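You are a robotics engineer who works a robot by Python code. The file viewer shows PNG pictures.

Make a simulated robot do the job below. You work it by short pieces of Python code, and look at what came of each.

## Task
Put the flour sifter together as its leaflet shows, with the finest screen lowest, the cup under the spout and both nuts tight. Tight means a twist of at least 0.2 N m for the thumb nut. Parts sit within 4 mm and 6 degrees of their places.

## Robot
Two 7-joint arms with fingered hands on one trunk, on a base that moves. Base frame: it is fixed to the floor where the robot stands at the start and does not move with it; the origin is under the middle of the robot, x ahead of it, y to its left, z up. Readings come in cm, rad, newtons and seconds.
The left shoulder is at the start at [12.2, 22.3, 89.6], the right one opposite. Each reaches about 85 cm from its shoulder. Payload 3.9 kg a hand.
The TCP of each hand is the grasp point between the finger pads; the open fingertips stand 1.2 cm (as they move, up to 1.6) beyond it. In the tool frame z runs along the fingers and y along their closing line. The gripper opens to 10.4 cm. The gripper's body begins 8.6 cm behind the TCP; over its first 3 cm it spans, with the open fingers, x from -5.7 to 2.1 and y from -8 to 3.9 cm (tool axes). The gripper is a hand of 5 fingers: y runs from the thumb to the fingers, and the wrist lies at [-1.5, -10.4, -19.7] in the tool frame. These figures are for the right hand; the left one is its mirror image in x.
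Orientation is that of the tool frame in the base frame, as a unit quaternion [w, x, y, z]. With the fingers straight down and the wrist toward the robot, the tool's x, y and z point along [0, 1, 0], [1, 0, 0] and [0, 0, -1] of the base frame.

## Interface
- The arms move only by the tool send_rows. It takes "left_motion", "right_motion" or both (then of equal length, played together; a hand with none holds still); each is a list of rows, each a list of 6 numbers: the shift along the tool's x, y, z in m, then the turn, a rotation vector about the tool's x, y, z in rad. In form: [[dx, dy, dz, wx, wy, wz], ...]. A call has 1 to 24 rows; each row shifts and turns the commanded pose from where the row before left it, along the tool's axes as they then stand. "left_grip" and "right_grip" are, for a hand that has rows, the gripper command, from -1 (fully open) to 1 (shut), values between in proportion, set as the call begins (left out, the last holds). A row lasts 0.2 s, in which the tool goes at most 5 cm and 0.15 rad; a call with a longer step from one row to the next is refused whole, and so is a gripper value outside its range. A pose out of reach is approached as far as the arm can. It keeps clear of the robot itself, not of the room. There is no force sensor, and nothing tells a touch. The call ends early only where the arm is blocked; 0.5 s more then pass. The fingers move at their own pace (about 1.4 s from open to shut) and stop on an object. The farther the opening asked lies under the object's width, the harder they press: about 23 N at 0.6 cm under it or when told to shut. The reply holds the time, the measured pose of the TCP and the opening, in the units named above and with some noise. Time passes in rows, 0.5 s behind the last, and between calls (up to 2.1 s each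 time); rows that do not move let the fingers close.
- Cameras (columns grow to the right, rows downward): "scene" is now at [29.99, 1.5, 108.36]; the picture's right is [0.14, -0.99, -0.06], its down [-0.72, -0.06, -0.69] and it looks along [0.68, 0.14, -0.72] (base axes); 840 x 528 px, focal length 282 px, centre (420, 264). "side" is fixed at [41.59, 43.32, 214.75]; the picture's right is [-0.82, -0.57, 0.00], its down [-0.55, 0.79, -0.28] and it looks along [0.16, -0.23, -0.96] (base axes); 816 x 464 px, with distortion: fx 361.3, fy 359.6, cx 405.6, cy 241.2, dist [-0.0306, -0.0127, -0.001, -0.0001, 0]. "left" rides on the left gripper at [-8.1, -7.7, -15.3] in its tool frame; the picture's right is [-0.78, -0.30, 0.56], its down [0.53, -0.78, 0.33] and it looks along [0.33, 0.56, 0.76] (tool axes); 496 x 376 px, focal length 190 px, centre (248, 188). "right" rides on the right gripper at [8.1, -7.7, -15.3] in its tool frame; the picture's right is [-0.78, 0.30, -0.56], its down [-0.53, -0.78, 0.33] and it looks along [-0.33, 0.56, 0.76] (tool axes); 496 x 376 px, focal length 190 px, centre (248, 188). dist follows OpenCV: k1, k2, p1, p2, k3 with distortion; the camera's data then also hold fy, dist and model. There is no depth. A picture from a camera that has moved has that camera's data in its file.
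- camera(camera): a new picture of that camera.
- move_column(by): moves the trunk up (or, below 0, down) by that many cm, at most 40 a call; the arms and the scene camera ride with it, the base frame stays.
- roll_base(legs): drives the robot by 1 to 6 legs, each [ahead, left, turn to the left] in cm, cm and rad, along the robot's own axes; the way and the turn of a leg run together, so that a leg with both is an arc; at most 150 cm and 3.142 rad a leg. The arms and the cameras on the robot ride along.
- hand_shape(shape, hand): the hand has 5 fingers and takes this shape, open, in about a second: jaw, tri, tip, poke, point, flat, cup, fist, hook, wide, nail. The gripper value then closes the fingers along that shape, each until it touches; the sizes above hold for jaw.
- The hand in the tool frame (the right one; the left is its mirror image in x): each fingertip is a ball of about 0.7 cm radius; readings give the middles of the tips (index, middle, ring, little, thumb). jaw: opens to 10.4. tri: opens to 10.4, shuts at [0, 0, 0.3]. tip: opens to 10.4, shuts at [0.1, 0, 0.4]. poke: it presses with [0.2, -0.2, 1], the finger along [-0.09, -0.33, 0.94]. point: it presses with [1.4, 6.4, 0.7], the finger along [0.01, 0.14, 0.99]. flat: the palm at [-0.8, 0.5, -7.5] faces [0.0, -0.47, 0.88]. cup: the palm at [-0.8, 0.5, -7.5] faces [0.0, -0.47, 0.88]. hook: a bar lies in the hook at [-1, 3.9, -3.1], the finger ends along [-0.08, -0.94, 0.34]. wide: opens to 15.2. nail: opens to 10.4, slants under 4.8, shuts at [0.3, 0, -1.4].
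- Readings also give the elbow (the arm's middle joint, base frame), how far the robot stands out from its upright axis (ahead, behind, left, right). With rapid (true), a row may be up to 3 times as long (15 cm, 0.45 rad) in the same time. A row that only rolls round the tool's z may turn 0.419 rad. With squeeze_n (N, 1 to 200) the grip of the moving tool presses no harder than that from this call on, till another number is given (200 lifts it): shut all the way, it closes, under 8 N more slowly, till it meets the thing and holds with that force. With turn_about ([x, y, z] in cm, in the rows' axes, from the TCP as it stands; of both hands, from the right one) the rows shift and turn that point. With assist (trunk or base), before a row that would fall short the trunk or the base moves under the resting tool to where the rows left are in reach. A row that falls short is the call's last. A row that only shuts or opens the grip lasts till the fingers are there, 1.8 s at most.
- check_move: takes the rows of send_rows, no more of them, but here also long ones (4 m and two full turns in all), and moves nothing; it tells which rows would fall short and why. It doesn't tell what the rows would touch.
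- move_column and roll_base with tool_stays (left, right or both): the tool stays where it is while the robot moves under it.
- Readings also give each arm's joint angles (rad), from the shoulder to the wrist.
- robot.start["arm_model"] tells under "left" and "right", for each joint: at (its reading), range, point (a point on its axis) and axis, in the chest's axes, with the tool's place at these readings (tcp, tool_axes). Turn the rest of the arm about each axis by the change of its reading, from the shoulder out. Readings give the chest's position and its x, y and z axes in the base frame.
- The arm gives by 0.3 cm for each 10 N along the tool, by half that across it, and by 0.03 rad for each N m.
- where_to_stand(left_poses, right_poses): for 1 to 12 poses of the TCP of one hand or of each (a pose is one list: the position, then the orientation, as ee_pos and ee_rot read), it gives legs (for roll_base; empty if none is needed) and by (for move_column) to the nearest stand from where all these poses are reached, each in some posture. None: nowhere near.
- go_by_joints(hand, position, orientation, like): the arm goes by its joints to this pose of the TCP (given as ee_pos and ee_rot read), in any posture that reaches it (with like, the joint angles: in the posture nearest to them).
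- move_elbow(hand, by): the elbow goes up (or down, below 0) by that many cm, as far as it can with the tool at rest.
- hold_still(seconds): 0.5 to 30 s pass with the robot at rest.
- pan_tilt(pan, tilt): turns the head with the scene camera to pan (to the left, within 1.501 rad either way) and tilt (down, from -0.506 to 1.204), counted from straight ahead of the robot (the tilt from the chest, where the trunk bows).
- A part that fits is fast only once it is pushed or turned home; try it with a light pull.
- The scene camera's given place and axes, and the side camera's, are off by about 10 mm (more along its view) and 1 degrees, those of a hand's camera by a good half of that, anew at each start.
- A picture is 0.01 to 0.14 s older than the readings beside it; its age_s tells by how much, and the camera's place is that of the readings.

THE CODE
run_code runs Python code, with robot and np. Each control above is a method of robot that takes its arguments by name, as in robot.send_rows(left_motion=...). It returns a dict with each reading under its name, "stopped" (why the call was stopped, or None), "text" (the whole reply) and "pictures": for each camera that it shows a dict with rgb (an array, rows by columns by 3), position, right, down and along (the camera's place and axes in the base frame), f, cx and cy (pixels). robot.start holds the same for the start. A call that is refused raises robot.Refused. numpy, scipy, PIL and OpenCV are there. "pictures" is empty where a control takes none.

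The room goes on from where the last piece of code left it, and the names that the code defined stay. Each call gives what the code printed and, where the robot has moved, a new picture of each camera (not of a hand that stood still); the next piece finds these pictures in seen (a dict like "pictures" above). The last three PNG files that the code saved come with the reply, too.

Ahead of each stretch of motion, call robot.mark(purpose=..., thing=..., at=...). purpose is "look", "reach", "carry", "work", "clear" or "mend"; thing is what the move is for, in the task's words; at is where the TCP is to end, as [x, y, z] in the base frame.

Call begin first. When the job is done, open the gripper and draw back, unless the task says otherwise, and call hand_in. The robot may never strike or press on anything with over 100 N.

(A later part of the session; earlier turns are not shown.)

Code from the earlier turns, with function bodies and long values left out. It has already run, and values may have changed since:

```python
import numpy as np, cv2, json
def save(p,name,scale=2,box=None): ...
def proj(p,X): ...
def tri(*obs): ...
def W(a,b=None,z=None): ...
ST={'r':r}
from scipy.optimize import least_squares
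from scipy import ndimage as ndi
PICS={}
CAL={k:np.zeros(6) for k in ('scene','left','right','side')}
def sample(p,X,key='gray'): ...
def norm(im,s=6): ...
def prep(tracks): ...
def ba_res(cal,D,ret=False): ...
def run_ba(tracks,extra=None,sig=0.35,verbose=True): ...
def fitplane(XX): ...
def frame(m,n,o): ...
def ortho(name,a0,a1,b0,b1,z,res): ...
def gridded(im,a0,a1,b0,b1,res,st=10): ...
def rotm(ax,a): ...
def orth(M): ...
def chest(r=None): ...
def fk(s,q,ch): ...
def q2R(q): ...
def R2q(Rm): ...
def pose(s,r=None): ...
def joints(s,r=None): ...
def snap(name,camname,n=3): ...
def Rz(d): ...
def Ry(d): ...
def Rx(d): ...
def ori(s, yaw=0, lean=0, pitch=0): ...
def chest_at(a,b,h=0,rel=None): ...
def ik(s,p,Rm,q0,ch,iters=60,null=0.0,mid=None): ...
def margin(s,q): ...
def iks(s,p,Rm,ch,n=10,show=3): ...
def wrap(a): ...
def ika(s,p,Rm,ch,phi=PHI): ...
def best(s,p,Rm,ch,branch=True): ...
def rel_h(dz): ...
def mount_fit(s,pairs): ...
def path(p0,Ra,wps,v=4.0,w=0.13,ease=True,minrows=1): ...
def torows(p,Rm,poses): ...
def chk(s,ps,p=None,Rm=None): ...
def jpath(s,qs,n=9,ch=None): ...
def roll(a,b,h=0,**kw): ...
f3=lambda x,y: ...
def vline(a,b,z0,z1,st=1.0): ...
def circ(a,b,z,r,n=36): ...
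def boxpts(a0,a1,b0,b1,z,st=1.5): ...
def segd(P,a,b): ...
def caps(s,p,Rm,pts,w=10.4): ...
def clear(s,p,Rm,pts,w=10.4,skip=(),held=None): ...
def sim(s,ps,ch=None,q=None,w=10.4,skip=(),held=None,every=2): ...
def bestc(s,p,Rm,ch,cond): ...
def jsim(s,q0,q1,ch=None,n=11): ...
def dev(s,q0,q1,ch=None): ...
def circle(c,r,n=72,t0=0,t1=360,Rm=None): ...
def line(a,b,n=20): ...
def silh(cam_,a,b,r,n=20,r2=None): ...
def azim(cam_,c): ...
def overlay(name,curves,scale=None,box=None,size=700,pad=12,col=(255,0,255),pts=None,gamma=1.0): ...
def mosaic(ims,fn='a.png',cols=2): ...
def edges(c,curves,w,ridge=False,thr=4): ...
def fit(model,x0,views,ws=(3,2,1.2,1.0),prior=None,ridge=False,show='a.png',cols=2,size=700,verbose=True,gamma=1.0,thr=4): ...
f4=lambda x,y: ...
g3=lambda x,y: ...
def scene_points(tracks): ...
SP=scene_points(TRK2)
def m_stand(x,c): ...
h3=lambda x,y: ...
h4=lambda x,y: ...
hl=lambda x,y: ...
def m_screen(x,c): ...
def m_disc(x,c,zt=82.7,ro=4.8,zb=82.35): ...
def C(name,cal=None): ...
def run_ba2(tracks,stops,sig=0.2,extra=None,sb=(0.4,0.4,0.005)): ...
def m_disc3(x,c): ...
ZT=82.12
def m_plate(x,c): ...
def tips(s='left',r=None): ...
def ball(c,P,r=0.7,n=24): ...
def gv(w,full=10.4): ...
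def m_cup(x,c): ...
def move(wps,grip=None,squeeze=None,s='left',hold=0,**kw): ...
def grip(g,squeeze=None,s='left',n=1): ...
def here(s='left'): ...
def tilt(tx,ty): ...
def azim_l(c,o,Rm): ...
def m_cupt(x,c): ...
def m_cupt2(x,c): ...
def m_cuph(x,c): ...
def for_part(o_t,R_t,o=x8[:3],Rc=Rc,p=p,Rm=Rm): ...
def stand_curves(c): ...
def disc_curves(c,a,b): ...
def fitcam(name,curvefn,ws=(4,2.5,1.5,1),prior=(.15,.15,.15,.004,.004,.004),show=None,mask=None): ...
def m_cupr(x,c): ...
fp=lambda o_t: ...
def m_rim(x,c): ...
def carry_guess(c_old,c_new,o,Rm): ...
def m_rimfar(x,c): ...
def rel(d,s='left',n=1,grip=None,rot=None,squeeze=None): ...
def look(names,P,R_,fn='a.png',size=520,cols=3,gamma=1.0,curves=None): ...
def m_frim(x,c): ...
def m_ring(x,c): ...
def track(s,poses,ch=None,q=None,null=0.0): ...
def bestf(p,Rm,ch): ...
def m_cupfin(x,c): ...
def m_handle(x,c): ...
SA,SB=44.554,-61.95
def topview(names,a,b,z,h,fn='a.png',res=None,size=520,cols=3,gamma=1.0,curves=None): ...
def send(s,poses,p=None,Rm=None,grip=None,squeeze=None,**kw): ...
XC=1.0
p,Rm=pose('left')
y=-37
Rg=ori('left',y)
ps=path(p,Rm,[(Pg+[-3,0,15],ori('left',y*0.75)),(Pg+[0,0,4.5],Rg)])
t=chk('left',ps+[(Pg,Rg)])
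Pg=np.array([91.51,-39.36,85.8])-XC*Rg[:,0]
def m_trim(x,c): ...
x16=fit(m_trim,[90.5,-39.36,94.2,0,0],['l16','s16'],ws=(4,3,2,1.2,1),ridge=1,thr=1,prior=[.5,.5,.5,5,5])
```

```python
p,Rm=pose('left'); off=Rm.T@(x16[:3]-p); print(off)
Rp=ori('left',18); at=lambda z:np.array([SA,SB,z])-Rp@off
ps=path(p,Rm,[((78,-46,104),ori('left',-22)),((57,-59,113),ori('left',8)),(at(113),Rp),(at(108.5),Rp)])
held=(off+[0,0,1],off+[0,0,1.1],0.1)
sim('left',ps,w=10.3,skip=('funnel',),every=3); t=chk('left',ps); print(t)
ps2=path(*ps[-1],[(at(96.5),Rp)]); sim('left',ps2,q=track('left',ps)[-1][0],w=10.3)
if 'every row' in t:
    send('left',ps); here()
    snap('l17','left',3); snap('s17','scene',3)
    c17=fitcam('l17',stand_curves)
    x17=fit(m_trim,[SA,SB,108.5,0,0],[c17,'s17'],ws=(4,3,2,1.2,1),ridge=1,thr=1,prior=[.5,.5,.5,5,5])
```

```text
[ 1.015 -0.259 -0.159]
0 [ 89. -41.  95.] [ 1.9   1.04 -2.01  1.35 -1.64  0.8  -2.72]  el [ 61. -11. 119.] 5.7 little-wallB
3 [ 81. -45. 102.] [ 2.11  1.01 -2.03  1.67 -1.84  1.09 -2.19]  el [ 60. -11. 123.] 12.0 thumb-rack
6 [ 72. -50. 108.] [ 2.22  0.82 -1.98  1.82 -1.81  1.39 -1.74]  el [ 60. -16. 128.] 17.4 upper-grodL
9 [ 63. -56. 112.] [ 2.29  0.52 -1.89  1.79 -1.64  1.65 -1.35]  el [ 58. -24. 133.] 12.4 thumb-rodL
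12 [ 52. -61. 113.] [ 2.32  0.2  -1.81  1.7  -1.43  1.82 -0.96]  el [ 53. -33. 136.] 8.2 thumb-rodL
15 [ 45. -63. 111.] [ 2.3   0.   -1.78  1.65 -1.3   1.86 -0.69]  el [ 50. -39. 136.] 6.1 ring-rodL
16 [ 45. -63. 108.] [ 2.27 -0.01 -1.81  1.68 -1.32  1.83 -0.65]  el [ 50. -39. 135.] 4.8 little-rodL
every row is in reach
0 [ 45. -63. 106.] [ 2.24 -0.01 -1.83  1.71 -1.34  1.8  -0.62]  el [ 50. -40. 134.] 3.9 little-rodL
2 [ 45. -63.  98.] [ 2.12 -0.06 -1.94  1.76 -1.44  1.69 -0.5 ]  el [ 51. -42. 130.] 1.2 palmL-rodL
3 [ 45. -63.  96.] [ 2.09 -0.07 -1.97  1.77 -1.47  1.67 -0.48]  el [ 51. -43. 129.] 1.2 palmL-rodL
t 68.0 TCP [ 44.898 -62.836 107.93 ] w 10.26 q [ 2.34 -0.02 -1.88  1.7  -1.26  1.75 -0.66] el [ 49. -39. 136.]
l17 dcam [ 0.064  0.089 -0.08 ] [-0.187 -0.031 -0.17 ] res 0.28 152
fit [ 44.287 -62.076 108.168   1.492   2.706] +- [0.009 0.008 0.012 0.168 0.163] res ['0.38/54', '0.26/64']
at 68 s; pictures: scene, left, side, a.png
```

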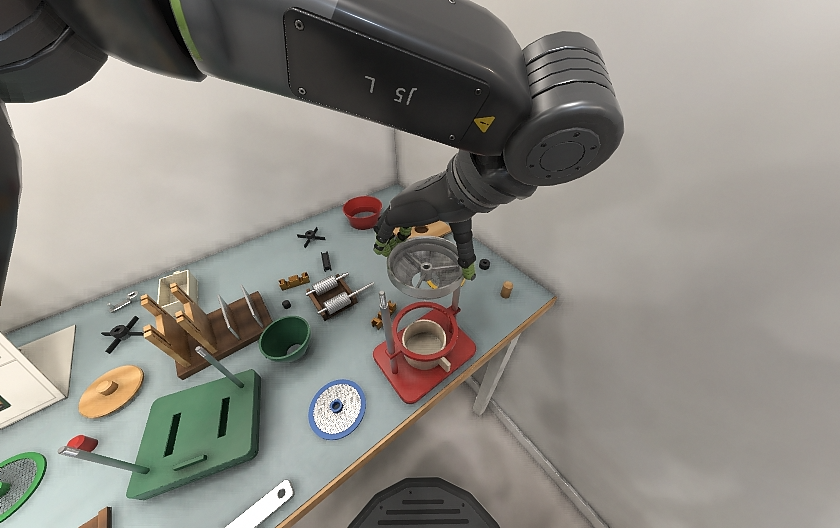

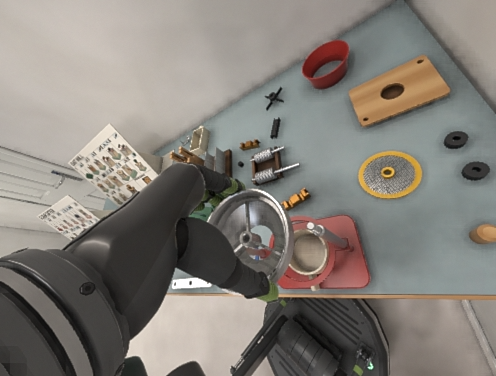

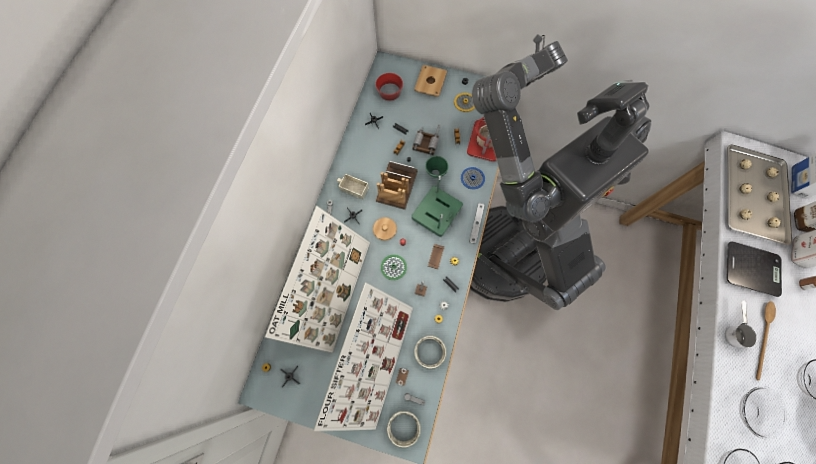

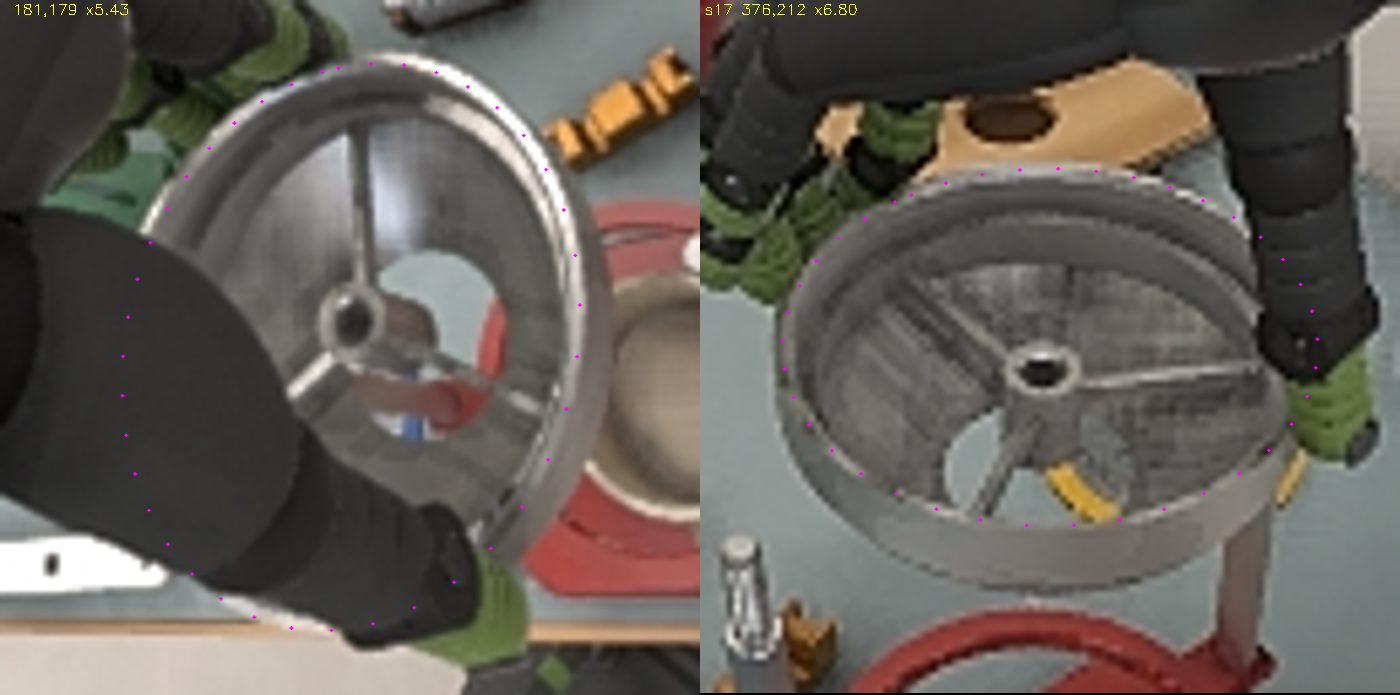

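```python
xy=fit(m_disc3,[57.15,-77.8,ZT,0.364,4.847],['s4','s14','s13','s2'][:3],ws=(3,2,1.5,1,0.8),prior=[1,1,.001,.001,.001],show=None)
YEL=xy[:2]; BLU=np.array([45.883,-43.673]); GRN=np.array([65.856,0.437])
LM={'l8':lambda c:stand_curves(c)+disc_curves(c,*BLU),'l17':lambda c:stand_curves(c)[4:8]+disc_curves(c,*YEL),'l5':lambda c:disc_curves(c,*YEL),'l6':lambda c:disc_curves(c,*YEL),
    'l14':lambda c:disc_curves(c,*GRN),'l3':lambda c:disc_curves(c,*GRN),'lf0':lambda c:disc_curves(c,*GRN)}
for n in ('l9','l10','l11','l12'): LM[n]=lambda c:stand_curves(c)+disc_curves(c,*BLU)+disc_curves(c,*YEL)
PT={n:(np.array([Xp for Xp,t in SP for o in t if o[0]==n]),np.array([o[1:] for Xp,t in SP for o in t if o[0]==n])) for n in ('lf0','lf1','l3')}
def joint_left(per=None,ws=(3,2,1.2,1)):
    names=sorted(set(LM)|set(PT)); n=len(names); x=np.r_[CAL['left'],np.zeros(6*n if per else 0)]; pr=np.tile(per,n) if per else np.zeros(0)
    cam_=lambda x,i:C(names[i],{'left':x[:6]+(x[6+6*i:12+6*i] if per else 0)})
    for w in ws:
        D={}
        for i,nm in enumerate(names):
            if nm in LM:
                c=cam_(x,i); cv_=[q for q in LM[nm](c) if ((q-c['position'])@c['along']).min()>2]; D[nm]=(np.vstack(cv_),edges(c,cv_,w))
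        def raw(x):
            out=[]
            for i,nm in enumerate(names):
                c=cam_(x,i); e=[]
                if nm in D: P,E=D[nm]; e.append(((proj(c,P)-E[0])*E[1]).sum(1)[E[2]])
                if nm in PT: e.append((proj(c,PT[nm][0])-PT[nm][1]).ravel())
                out.append(np.concatenate(e))
            return out
        def fun(x): e=np.concatenate(raw(x))/(0.25*w+0.05); return np.r_[np.sign(e)*np.sqrt(np.log1p(e*e)),x[6:]/pr]
        x=least_squares(fun,x,x_scale=np.tile([.1,.1,.1,.003,.003,.003],len(x)//6),max_nfev=12).x
    print(x[:3],np.degrees(x[3:6]),{nm:round(float(np.median(abs(e))),2) for nm,e in zip(names,raw(x))})
    if per:
        for i,nm in enumerate(names): print(' ',nm,x[6+6*i:9+6*i].round(2),np.degrees(x[9+6*i:12+6*i]).round(2))
    return x[:6]
print(CAL['left'][:3],np.degrees(CAL['left'][3:]))
xa=joint_left(); xb_=joint_left([.05,.05,.05,.0015,.0015,.0015])
```

```text
fit [ 57.173 -77.652  82.12    0.364   4.847] +- [0.015 0.014 0.001 0.001 0.001] res ['0.34/57', '0.37/41', '0.38/54']
[ 0.13  -0.945 -1.08 ] [ 0.07 -0.32  0.45]
[ 0.118 -0.69  -1.154] [ 0.286 -0.312  0.507] {'l10': 0.3, 'l11': 0.32, 'l12': 0.27, 'l14': 0.38, 'l17': 0.54, 'l3': 0.23, 'l5': 0.28, 'l6': 0.5, 'l8': 0.22, 'l9': 0.6, 'lf0': 0.21, 'lf1': 0.73}
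[ 0.132 -0.77  -1.132] [ 0.194 -0.358  0.36 ] {'l10': 0.12, 'l11': 0.13, 'l12': 0.15, 'l14': 0.07, 'l17': 0.23, 'l3': 0.05, 'l5': 0.4, 'l6': 0.24, 'l8': 0.15, 'l9': 0.1, 'lf0': 0.1, 'lf1': 0.1}
  l10 [ 0.05 -0.   -0.05] [-0.04  0.03 -0.05]
  l11 [0.01 0.1  0.01] [-0.01  0.01 -0.09]
  l12 [ 0.01  0.06 -0.05] [-0.04  0.01 -0.09]
  l14 [-0.02  0.01 -0.01] [-0.06 -0.06  0.04]
  l17 [ 0.02 -0.   -0.06] [-0.03  0.06  0.02]
  l3 [-0.04  0.01  0.06] [ 0.05 -0.07  0.08]
  l5 [ 0.01 -0.08  0.04] [ 0.11 -0.02 -0.1 ]
  l6 [-0.02 -0.08  0.06] [ 0.14 -0.06 -0.06]
  l8 [ 0.03  0.02 -0.  ] [-0.04  0.07  0.11]
  l9 [-0.06  0.09 -0.01] [-0.07  0.02  0.1 ]
  lf0 [ 0.   -0.05  0.06] [-0.02 -0.03  0.08]
  lf1 [-0.   -0.07 -0.04] [ 0.01  0.05 -0.03]
at 68 s; pictures: none, as the robot has not moved
```

```python
CAL['left']=xb_.copy()
xy=fit(m_disc3,[57.2,-77.9,ZT,0.364,4.847],['s4','s14','l17'],ws=(2,1.5,1,0.8),prior=[1,1,.001,.001,.1],show='b.png',cols=3,size=450)
def m_fun(x,c):
    o=x[:3]; Rm=tilt(*x[3:5]); az=azim_l(c,o,Rm); z=Rm[:,2]; hz=x[5]
    if c['cam']=='scene': return [circle(o,5.3,50,az+95,az+230,Rm),circle(o-1.5*z,5.3,50,az-75,az+55,Rm),circle(o-hz*z,x[6],20,0,360,Rm)]
    return [circle(o,5.3,20,az+100,az+150,Rm),circle(o-1.5*z,5.3,50,az-30,az+70,Rm),circle(o-hz*z,x[6],20,0,360,Rm)]
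c17=fitcam('l17',lambda c:stand_curves(c)[4:8]+disc_curves(c,*xy[:2]),prior=(.05,.05,.05,.0015,.0015,.0015))
x17b=fit(m_fun,np.r_[x17,1.2,0.45],[c17,'s17'],ws=(2,1.5,1.2,1),prior=[.5,.5,.5,5,5,.3,.1])
```

```text
fit [ 57.046 -77.995  82.12    0.364   4.504] +- [0.011 0.011 0.001 0.001 0.008] res ['0.27/62', '0.21/56', '0.32/47']
l17 dcam [ 0.053 -0.026  0.016] [-0.074 -0.031  0.047] res 0.26 87
fit [ 44.391 -61.927 108.11    0.21    1.013   1.149   0.43 ] +- [0.009 0.005 0.011 0.165 0.157 0.017 0.009] res ['0.20/82', '0.27/112']
at 68 s; pictures: b.png, a.png
```

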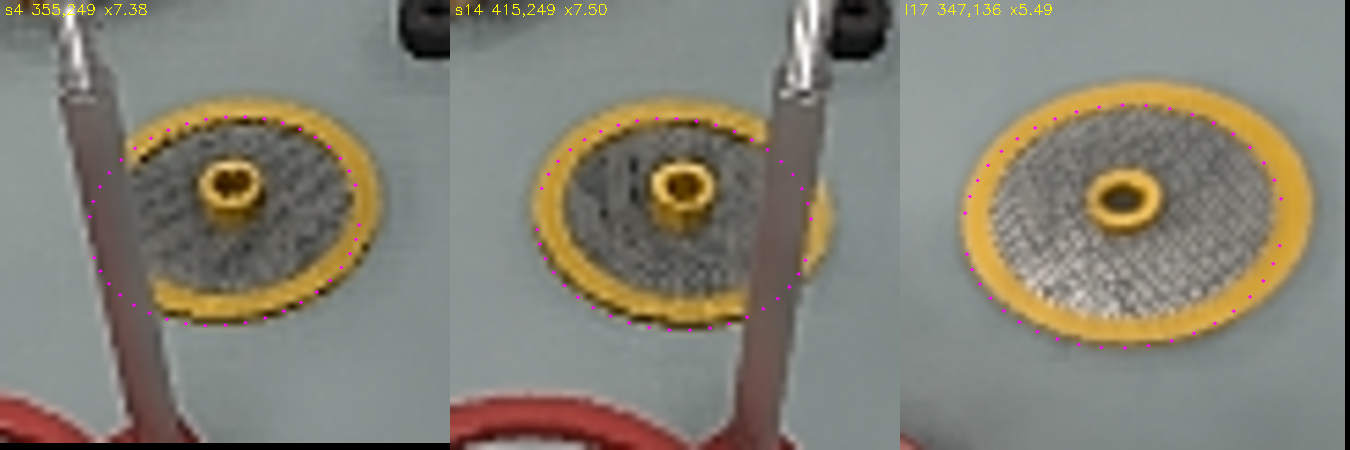

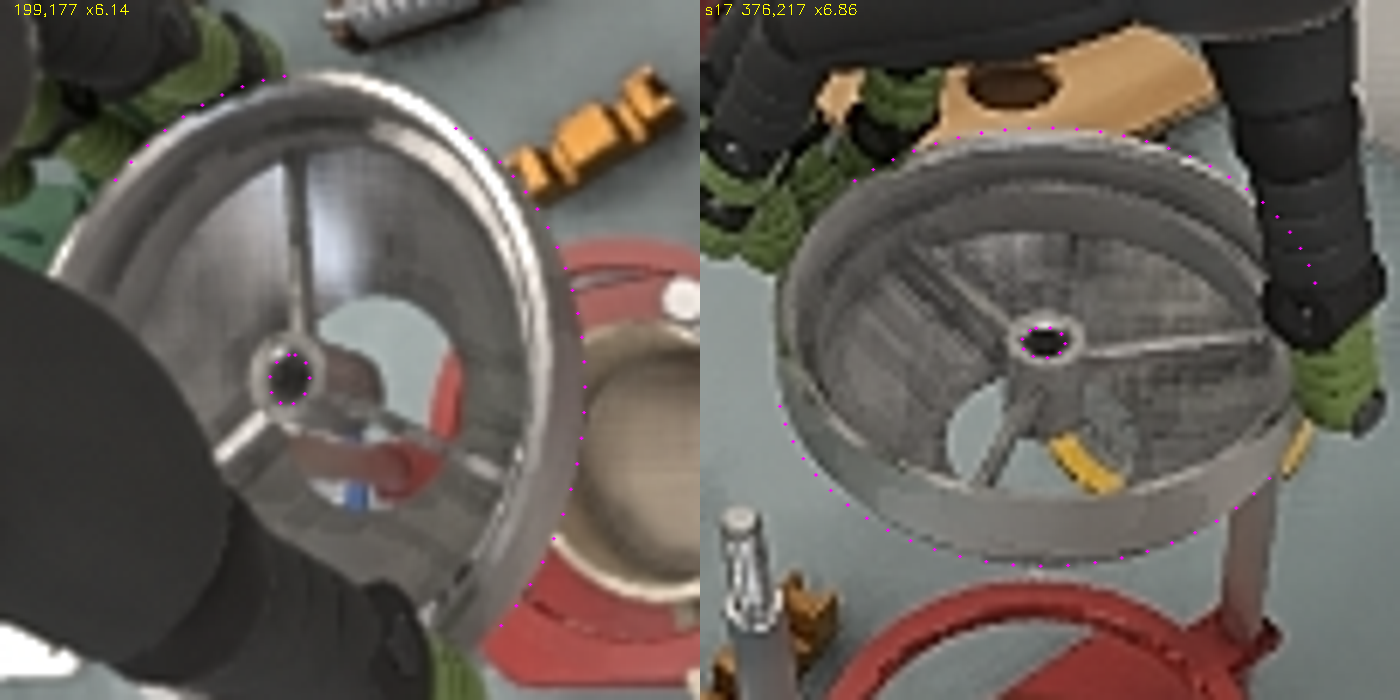

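```python
xy=fit(m_disc3,[57.55,-78.4,ZT,0.364,4.847],['s4','s14','l17'],ws=(1.5,1,0.8),prior=[1,1,.001,.001,.1],show='b.png',cols=3,size=450)
YEL=xy[:2]; xb_=joint_left([.05,.05,.05,.0015,.0015,.0015]); CAL['left']=xb_.copy()
p,Rm=pose('left'); d=np.array([SA,SB,94.6])-x17b[:3]
move([(p+d*[1,1,0.3],Rm),(p+d,Rm)],v=3); here()
snap('l18','left',3); snap('s18','scene',3)
c18=fitcam('l18',lambda c:stand_curves(c)[4:8]+disc_curves(c,*YEL),prior=(.05,.05,.05,.0015,.0015,.0015))
x18=fit(m_fun,np.r_[SA,SB,94.6,x17b[3:]],[c18,'s18'],ws=(2.5,1.5,1.2,1),prior=[.5,.5,.5,5,5,.03,.01])
```

```text
fit [ 57.434 -78.458  82.12    0.364   4.83 ] +- [0.008 0.008 0.001 0.001 0.006] res ['0.36/73', '0.39/67', '0.11/80']
[ 0.135 -0.754 -1.123] [ 0.212 -0.383  0.313] {'l10': 0.15, 'l11': 0.14, 'l12': 0.14, 'l14': 0.07, 'l17': 0.15, 'l3': 0.05, 'l5': 0.32, 'l6': 0.3, 'l8': 0.15, 'l9': 0.1, 'lf0': 0.1, 'lf1': 0.11}
  l10 [ 0.08  0.01 -0.04] [-0.02  0.02 -0.14]
  l11 [0.01 0.09 0.01] [-0.01  0.03 -0.09]
  l12 [ 0.02  0.05 -0.05] [-0.04  0.02 -0.1 ]
  l14 [-0.02  0.01 -0.02] [-0.06 -0.07  0.05]
  l17 [ 0.03 -0.01 -0.03] [-0.03 -0.01  0.03]
  l3 [-0.04  0.01  0.05] [ 0.04 -0.05  0.12]
  l5 [ 0.01 -0.08  0.03] [ 0.11 -0.02 -0.1 ]
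  l6 [-0.09 -0.07  0.06] [ 0.13 -0.1  -0.  ]
  l8 [ 0.03  0.02 -0.01] [-0.04  0.09  0.12]
  l9 [-0.03  0.11 -0.  ] [-0.05  0.03  0.01]
  lf0 [-0.   -0.06  0.05] [-0.03 -0.01  0.12]
  lf1 [-0.   -0.07 -0.05] [ 0.01  0.06 -0.01]
t 69.6 TCP [ 45.132 -62.797  94.57 ] w 9.65 q [ 1.94 -0.03 -1.89  1.78 -1.59  1.79 -0.44] el [ 53. -43. 125.]
l18 dcam [-0.017 -0.094 -0.034] [ 0.062 -0.108 -0.006] res 0.18 134
fit [ 44.501 -62.004  94.598   4.454   1.44    1.126   0.432] +- [0.012 0.007 0.02  0.381 0.23  0.021 0.007] res ['0.38/64', '0.08/77']
at 70 s; pictures: scene, left, side, b.png, a.png
```

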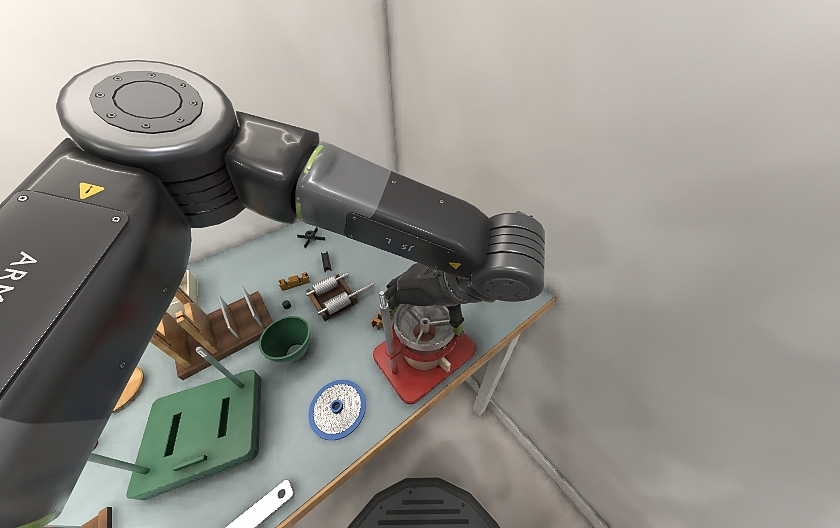

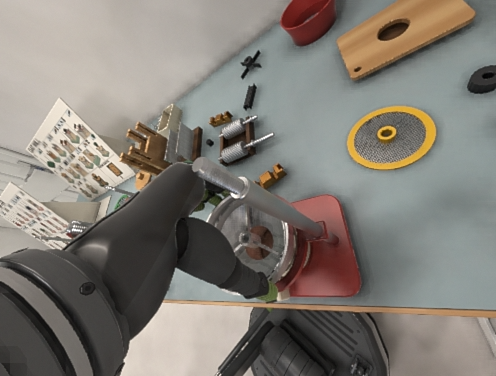

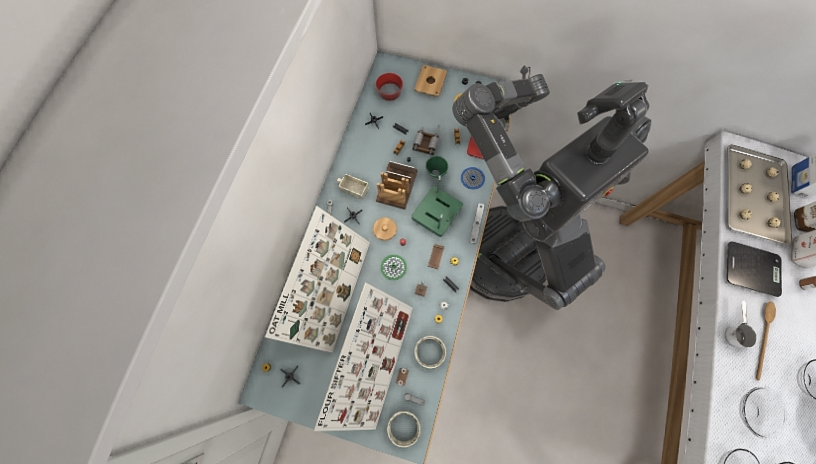

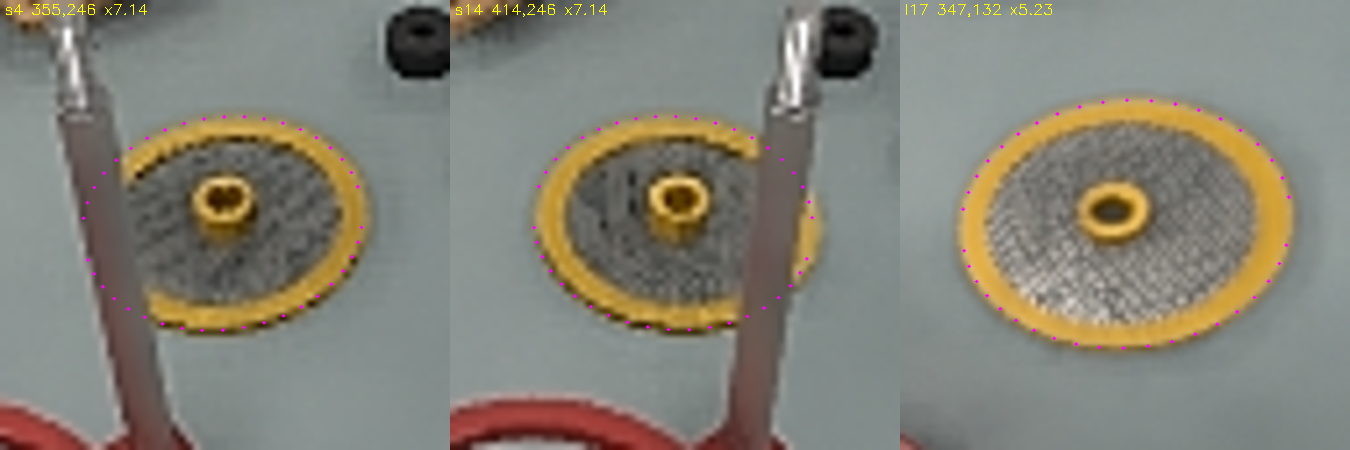

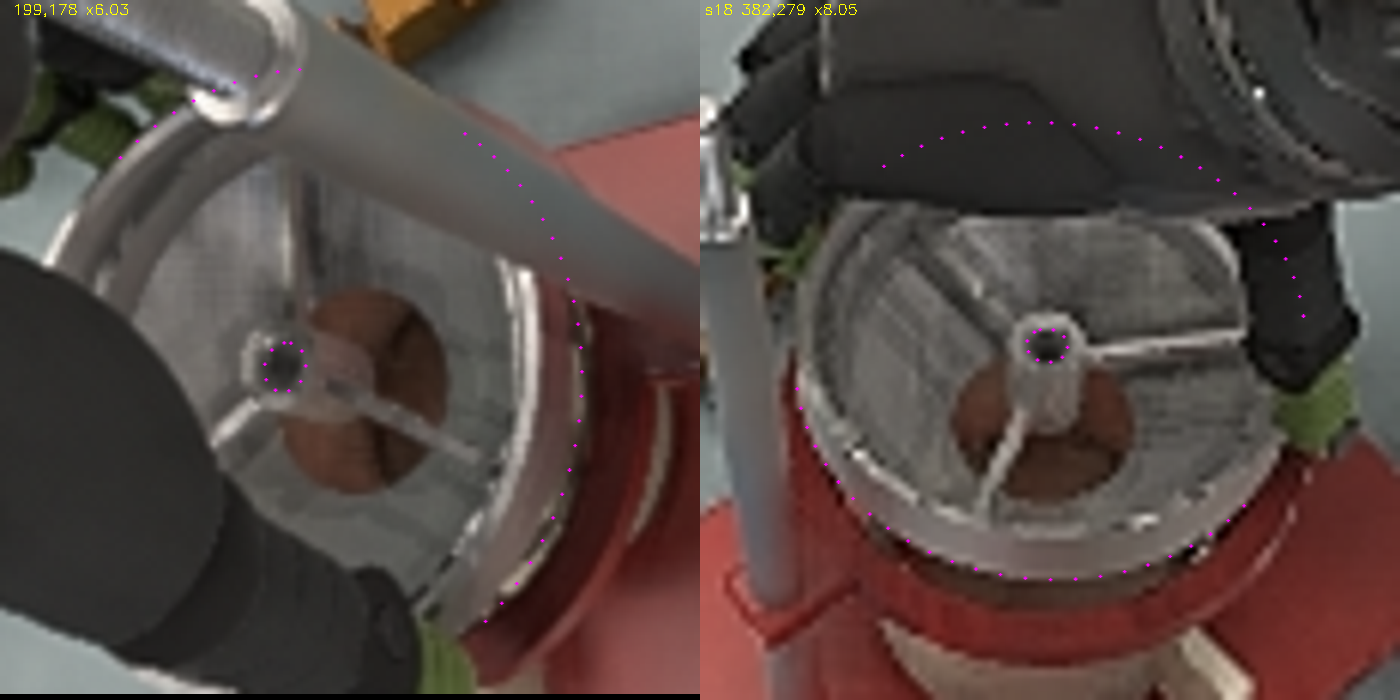

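```python
print(ST['r']['left_fingertips'])
rel([0.07,-0.02,-1.8],n=3); here(); print(ST['r']['left_fingertips'])
snap('l19','left',3); snap('s19','scene',3)
c19=fitcam('l19',lambda c:stand_curves(c)[4:8]+disc_curves(c,*YEL),prior=(.05,.05,.05,.0015,.0015,.0015))
def m_fun2(x,c):
    o=x[:3]; Rm=tilt(*x[3:5]); az=azim_l(c,o,Rm); z=Rm[:,2]
    if c['cam']=='scene': return [circle(o-1.5*z,5.3,50,az-75,az+55,Rm),circle(o-1.14*z,0.43,20,0,360,Rm)]
    return [circle(o-1.14*z,0.43,20,0,360,Rm),circle(o,5.3,20,az+105,az+140,Rm)]
x19=fit(m_fun2,np.r_[SA,SB,92.85,0,0],[c19,'s19'],ws=(2,1.5,1.2,1),prior=[.5,.5,.5,3,3])
```

```text
[[-0.63, 5.29, 0.39], [1.06, 5.63, 0.47], [2.68, 5.34, 0.06], [4.28, 5.06, -1.55], [-0.03, -5.91, 0.16]]
t 71.2 TCP [ 45.148 -62.75   92.76 ] w 9.65 q [ 1.87 -0.03 -1.88  1.77 -1.65  1.8  -0.43] el [ 54. -44. 123.]
[[-0.63, 5.29, 0.39], [1.06, 5.63, 0.47], [2.68, 5.34, 0.06], [4.28, 5.06, -1.55], [-0.03, -5.91, 0.16]]
l19 dcam [-0.009 -0.105  0.023] [ 0.022 -0.086  0.053] res 0.17 134
fit [ 44.548 -61.954  92.962   2.542   2.103] +- [0.011 0.01  0.023 0.597 0.267] res ['0.16/27', '0.11/70']
at 71 s; pictures: scene, left, side, a.png
```

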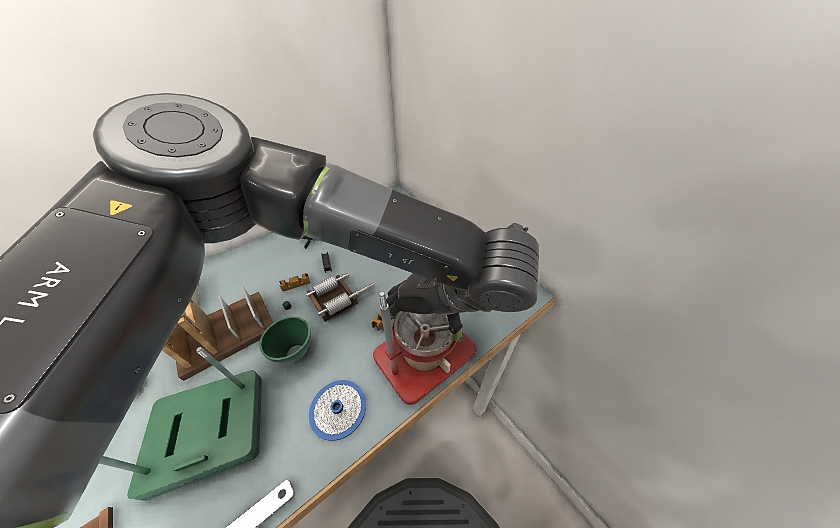

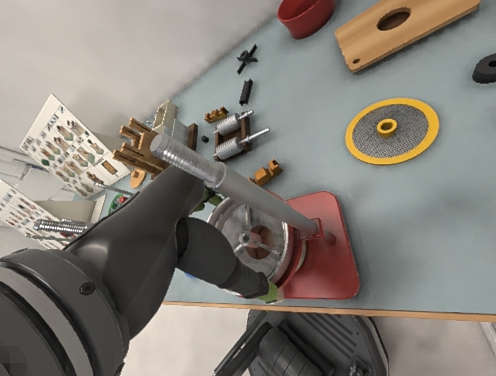

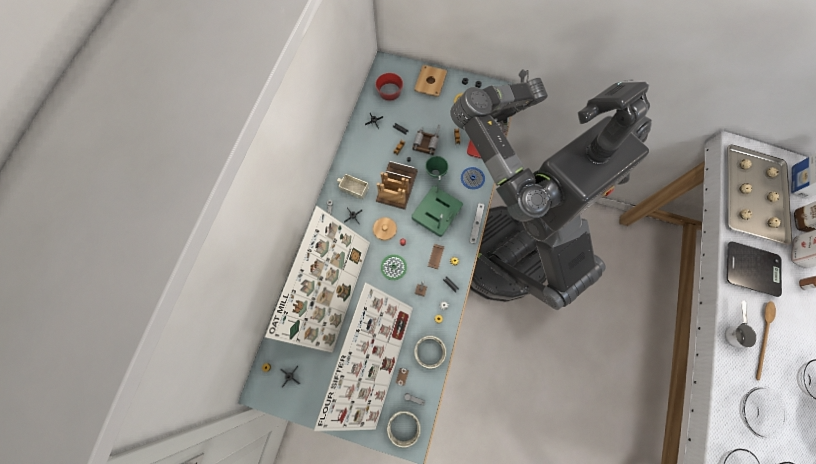

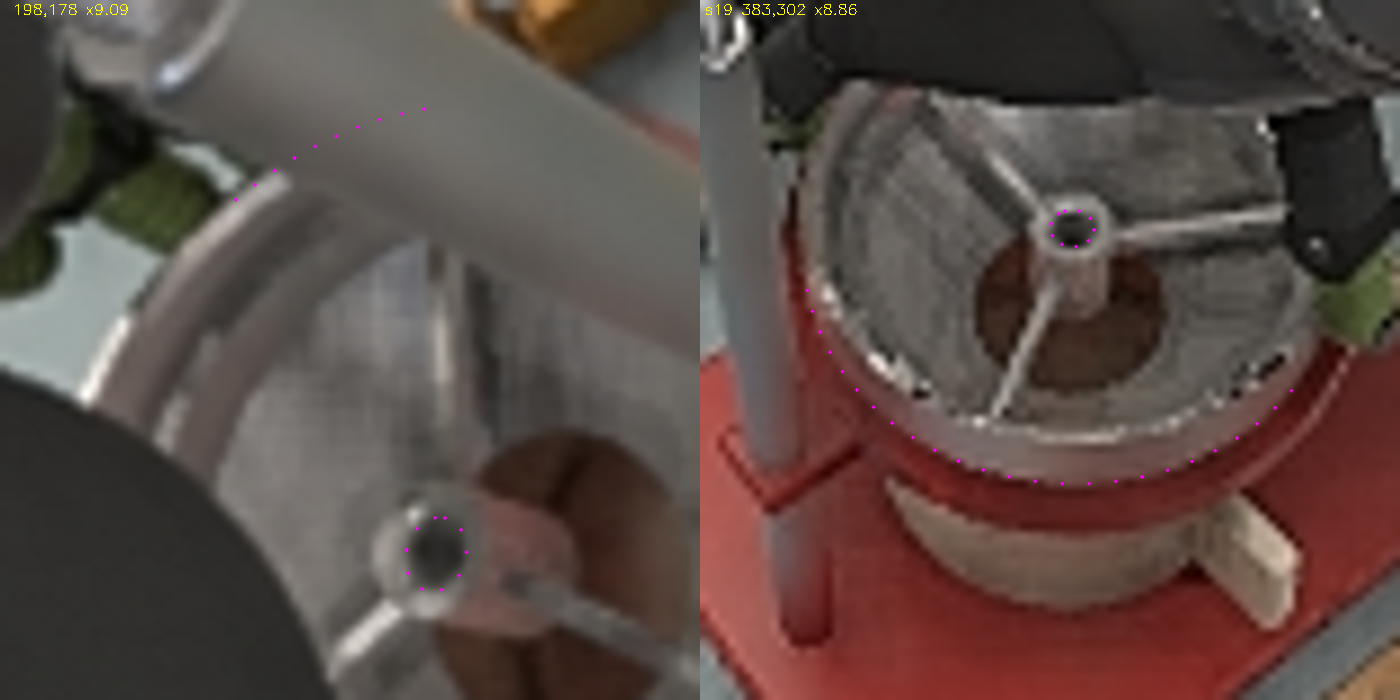

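```python
robot.mark(purpose="clear",thing="spout funnel",at=W(45,-62.8,113).tolist())
rel([0,0,-0.08]); grip(gv(12.4,15.2)); p,Rm=here()
move([(p+[0,0,16],Rm),(p+[3,4,21],ori('left',12))],v=4); here()
snap('s20','scene',4); snap('l20','left',3)
def m_fun3(x,c):
    o=x[:3]; Rm=tilt(*x[3:5]); az=azim_l(c,o,Rm); z=Rm[:,2]
    return [circle(o,5.3,50,az+95,az+265,Rm),circle(o-1.5*z,5.3,50,az-60,az+60,Rm),circle(o-x[5]*z,x[6],20,0,360,Rm)]
x20=fit(m_fun3,np.r_[SA,SB,92.82,0,0,1.14,0.43],['s20','l20'],ws=(2,1.5,1.2,1),prior=[.5,.5,.5,3,3,.2,.1])
look(['L2','L3','sc0','L1','s3','s2'],[54.2,6,92],10.5,'b.png')
```

```text
width 11.86 [[-0.54, 6.47, -0.01], [1.14, 6.93, -0.21], [2.73, 6.91, -0.49], [4.3, 6.66, -2.66], [0.02, -7.02, -0.48]]
t 77.1 TCP [ 44.977 -62.883  92.78 ] w 11.86 q [ 1.87 -0.03 -1.89  1.77 -1.65  1.8  -0.43] el [ 54. -44. 123.]
t 79.8 TCP [ 48.177 -58.994 113.63 ] w 11.87 q [ 2.41  0.18 -1.8   1.8  -1.3   1.81 -0.85] el [ 51. -33. 138.]
fit [ 44.479 -61.965  92.904   0.636   0.099   1.312   0.454] +- [0.01  0.01  0.015 0.366 0.325 0.034 0.01 ] res ['0.11/117', '0.22/120']
at 80 s; pictures: scene, left, side, a.png, b.png
```

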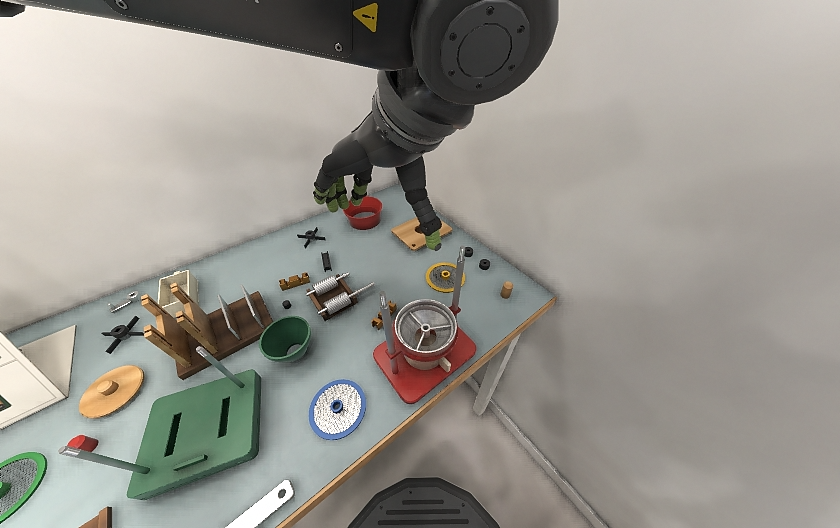

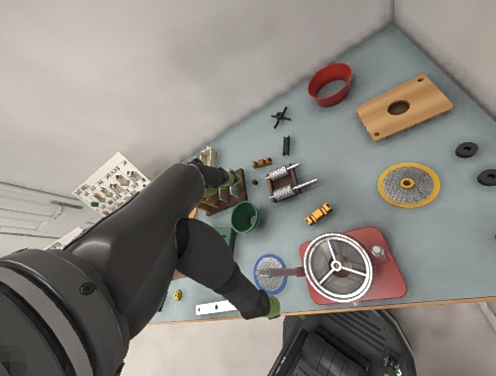

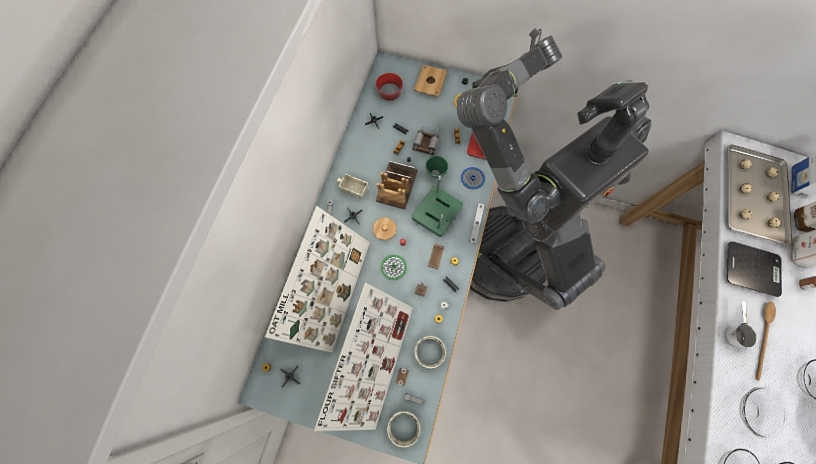

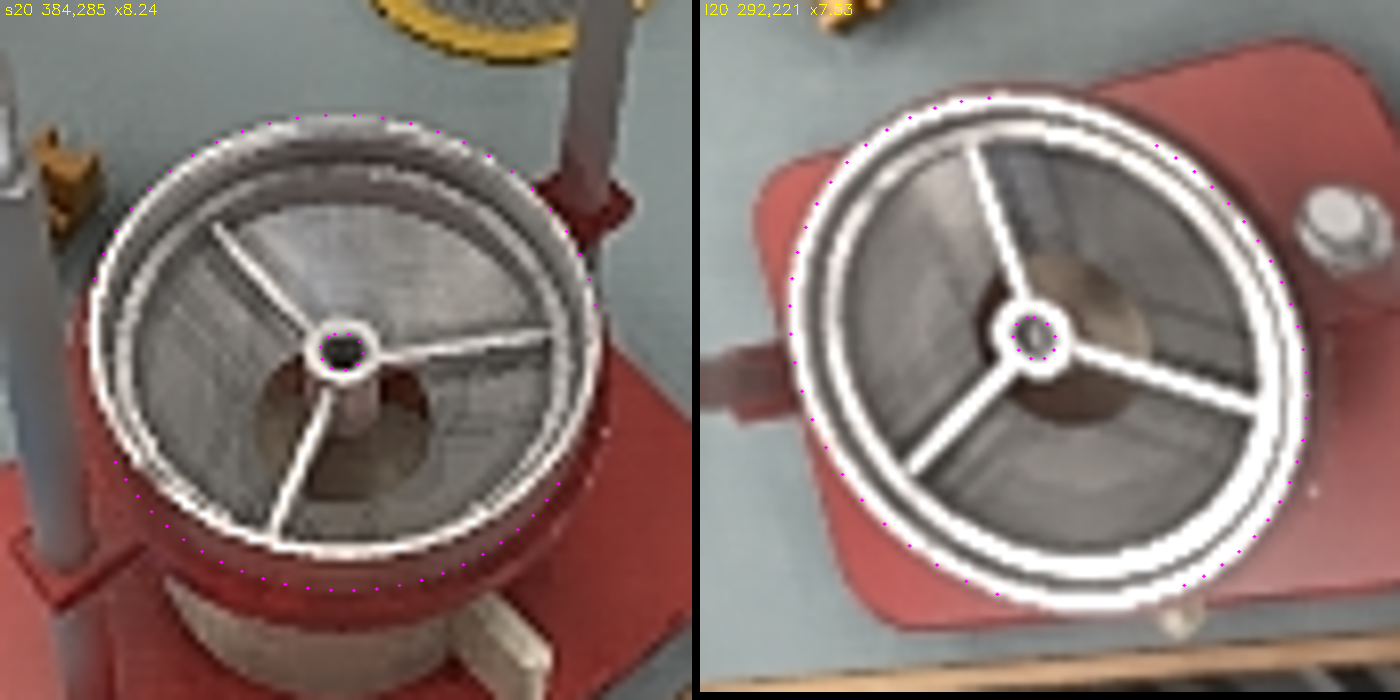

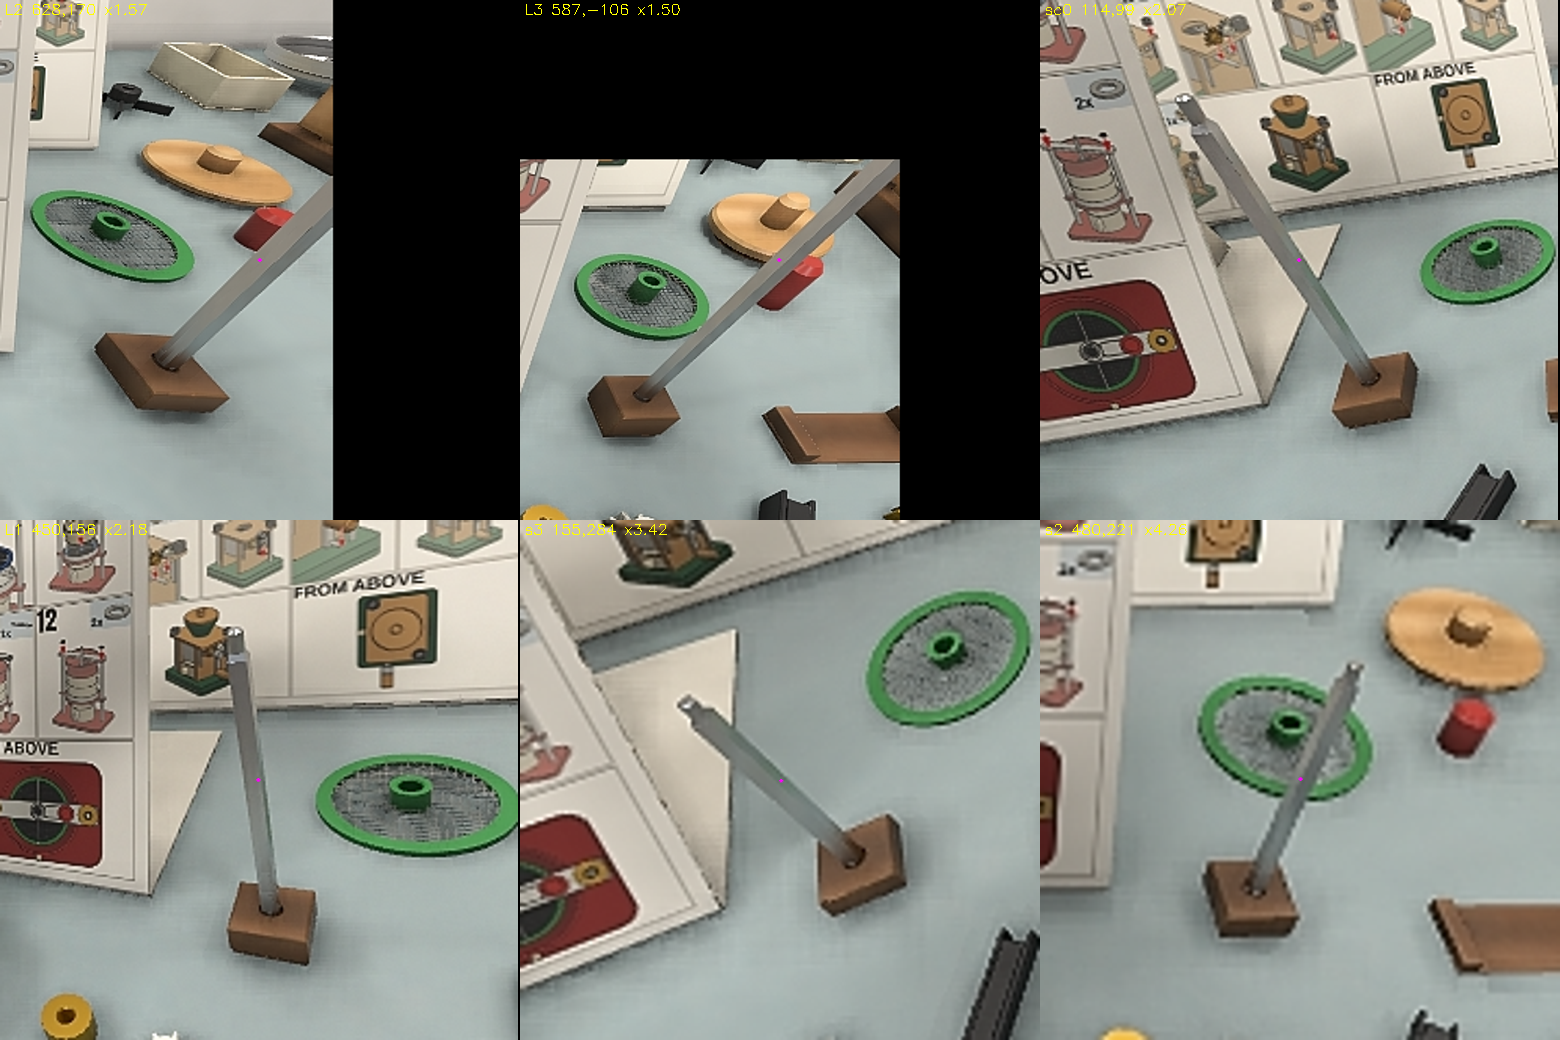

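```python
FUN=x20[:3].copy()
def hexlines(c,p0,p1,rc,ang,n=24,inner=True):
    p0=np.array(p0,float);p1=np.array(p1,float); az=azim(c,(p0+p1)/2); out=[]; D=np.linalg.norm(((p0+p1)/2-c['position'])[:2])
    th=ang+60*np.arange(6); rel_=np.degrees(wrap(np.radians(th-az))); lat=np.sin(np.radians(rel_))/(D-rc*np.cos(np.radians(rel_)))
    return th,rel_,lat
def hexmodel(c,p0,p1,rc,ang,ang0,n=24,inner=True):
    th,rel_,lat=hexlines(c,p0,p1,rc,ang0); ids=[lat.argmax(),lat.argmin()]+([i for i in range(6) if abs(rel_[i])<40] if inner else [])
    return [line(np.array(p0)+rc*Rz(ang+60*i)[:,0],np.array(p1)+rc*Rz(ang+60*i)[:,0],n) for i in ids]
print('top',tri((C('sc0'),114+(1184-1040)/2.07,99+101/2.07),(C('L1'),450+235/2.18,156+(632-520)/2.18),(C('s3'),155+(686-520)/3.42,284+(703-520)/3.42)))
print('hexend',tri((C('sc0'),114+(1198-1040)/2.07,99+126/2.07),(C('L1'),450+238/2.18,156+(657-520)/2.18)))
print('bot',tri((C('sc0'),114+(1371-1040)/2.07,99+377/2.07),(C('L1'),450+271/2.18,156+(909-520)/2.18),(C('L3'),587+(643-520)/1.5,-106+395/1.5)))
def m_cyl(x,c): return silh(c,[x[0],x[1],85],[x[2],x[3],98],x[4],30)
vs=['L2','L3','sc0','L1','s3','s2']
xsh=fit(m_cyl,[54.2,6,54.2,6,0.5],vs,ws=(5,3,2,1.2),show=None)
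for a0 in (0,15,30,45):
    x_=fit(lambda x,c:hexmodel(c,[x[0],x[1],85],[x[2],x[3],98],x[4],x[5],a0),[*xsh[:4],xsh[4]*1.05,a0],vs,ws=(2,1.2,1),show=None,prior=[1,1,1,1,1,20],thr=2)
```

```text
top (array([53.86,  6.13, 99.63]), [0.04, 0.03, 0.01])
hexend (array([53.44,  6.02, 98.77]), [0.03, 0.03])
bot (array([53.84,  6.08, 84.05]), [0.06, 0.04, 0.04])
fit [53.836  6.097 53.839  6.099  0.497] +- [0.006 0.006 0.006 0.005 0.002] res ['0.10/49', '0.17/48', '0.06/60', '0.68/59', '0.05/60', '0.11/58']
fit [ 53.835   6.099  53.834   6.103   0.512 -15.962] +- [0.005 0.005 0.005 0.005 0.002 0.492] res ['0.05/47', '0.10/38', '0.08/89', '0.72/70', '0.10/88', '0.26/91']
fit [53.842  6.098 53.846  6.098  0.52  16.231] +- [0.005 0.005 0.005 0.005 0.002 0.371] res ['0.07/59', '0.34/58', '0.09/58', '0.31/53', '0.06/53', '0.13/72']
fit [53.909  6.048 53.87   6.039  0.563 16.725] +- [0.006 0.006 0.006 0.005 0.003 0.406] res ['0.47/69', '0.22/75', '0.24/60', '0.18/62', '0.15/56', '0.32/72']
fit [53.831  6.099 53.838  6.099  0.512 44.87 ] +- [0.005 0.005 0.005 0.005 0.002 0.476] res ['0.07/45', '0.09/42', '0.05/69', '0.65/94', '0.05/67', '0.18/68']
at 80 s; pictures: none, as the robot has not moved
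```

```python
def strip(c,p0,p1,hw=0.9,res=120,n=60):
    p0=np.array(p0,float);p1=np.array(p1,float); ax=(p1-p0)/np.linalg.norm(p1-p0); v=c['position']-p0; v-=ax*(v@ax); v/=np.linalg.norm(v); w=np.cross(ax,v)
    s_=np.arange(-hw,hw,1/res)+0.5/res; G=np.linspace(p1,p0,n)[:,None]+s_[None,:,None]*w
    return s_,sample(c,G,'rgb'),np.degrees(np.arctan2(v[1],v[0]))
import matplotlib; matplotlib.use('Agg'); import matplotlib.pyplot as plt
def hexplot(views,p0,p1,fn='a.png',rc=0.52,cands=()):
    fig,axs=plt.subplots(2,len(views),figsize=(4*len(views),7),squeeze=False)
    for k,v in enumerate(views):
        c=C(v) if isinstance(v,str) else v; s_,im,az=strip(c,p0,p1); axs[0,k].imshow(im,extent=(s_[0],s_[-1],0,1),aspect='auto'); axs[0,k].set_title('%s az %.1f'%(v if isinstance(v,str) else '',az))
        pr=np.median(im.astype(float),0); axs[1,k].plot(s_,pr); axs[1,k].plot(s_,pr.mean()+np.linalg.norm(np.gradient(pr,axis=0),axis=1)*10,'k'); axs[1,k].grid()
        for a_,col in zip(cands,'rb'):
            for t in a_+60*np.arange(6):
                r_=wrap(np.radians(t-az))
                if abs(r_)<2.1: axs[1,k].axvline(rc*np.sin(r_),color=col,ls=':')
    plt.tight_layout(); plt.savefig(fn,dpi=70); plt.close()
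hexplot(['L2','L3','sc0','L1','s3','s2'],[53.838,6.099,86],[53.838,6.099,92],cands=(16,-15))
save(PICS['L1'],'b.png',14,(535,195,585,260))
```

```text
Traceback (most recent call last):
  File "code80", line 6, in <module>
    import matplotlib; matplotlib.use('Agg'); import matplotlib.pyplot as plt
    ^^^^^^^^^^^^^^^^^
ModuleNotFoundError: No module named 'matplotlib'
at 80 s; pictures: none, as the robot has not moved
```

```python
def hexplot(views,p0,p1,fn='a.png',rc=0.52,cands=()):
    ims=[]
    for v in views:
        c=C(v) if isinstance(v,str) else v; s_,im,az=strip(c,p0,p1,res=250,n=150); pr=np.median(im.astype(float),0); Wd=len(s_)
        pl=np.full((300,Wd,3),255,np.uint8); lo,hi=pr.min(),pr.max(); g=np.linalg.norm(np.gradient(ndi.gaussian_filter1d(pr,6,axis=0),axis=0),axis=1)
        for k,col in enumerate(((255,0,0),(0,170,0),(0,0,255))): cv2.polylines(pl,[np.c_[np.arange(Wd),290-(pr[:,k]-lo)/(hi-lo)*280].astype(np.int32)],False,col,1)
        cv2.polylines(pl,[np.c_[np.arange(Wd),295-g/g.max()*200].astype(np.int32)],False,(0,0,0),1)
        im=np.vstack([im,pl])
        for k,(a_,col) in enumerate(zip(cands,((255,0,255),(0,200,200)))):
            for t in a_+60*np.arange(6):
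                r_=wrap(np.radians(t-az))
                if abs(r_)<2.1: x=int((rc*np.sin(r_)+0.9)*250); cv2.line(im,(x,110+20*k),(x,130+20*k),col,1); cv2.line(im,(x,400+25*k),(x,425+25*k),col,1)
        cv2.putText(im,'%s az %.1f'%(v if isinstance(v,str) else '',az),(4,14),0,0.5,(255,255,0),1); ims.append(im)
    mosaic(ims,fn,3)
hexplot(['L2','L3','sc0','L1','s3','s2'],[53.838,6.099,86],[53.838,6.099,92],cands=(16,-15))
save(PICS['L1'],'b.png',14,(535,195,585,260))
```

```text
at 80 s; pictures: a.png, b.png
```

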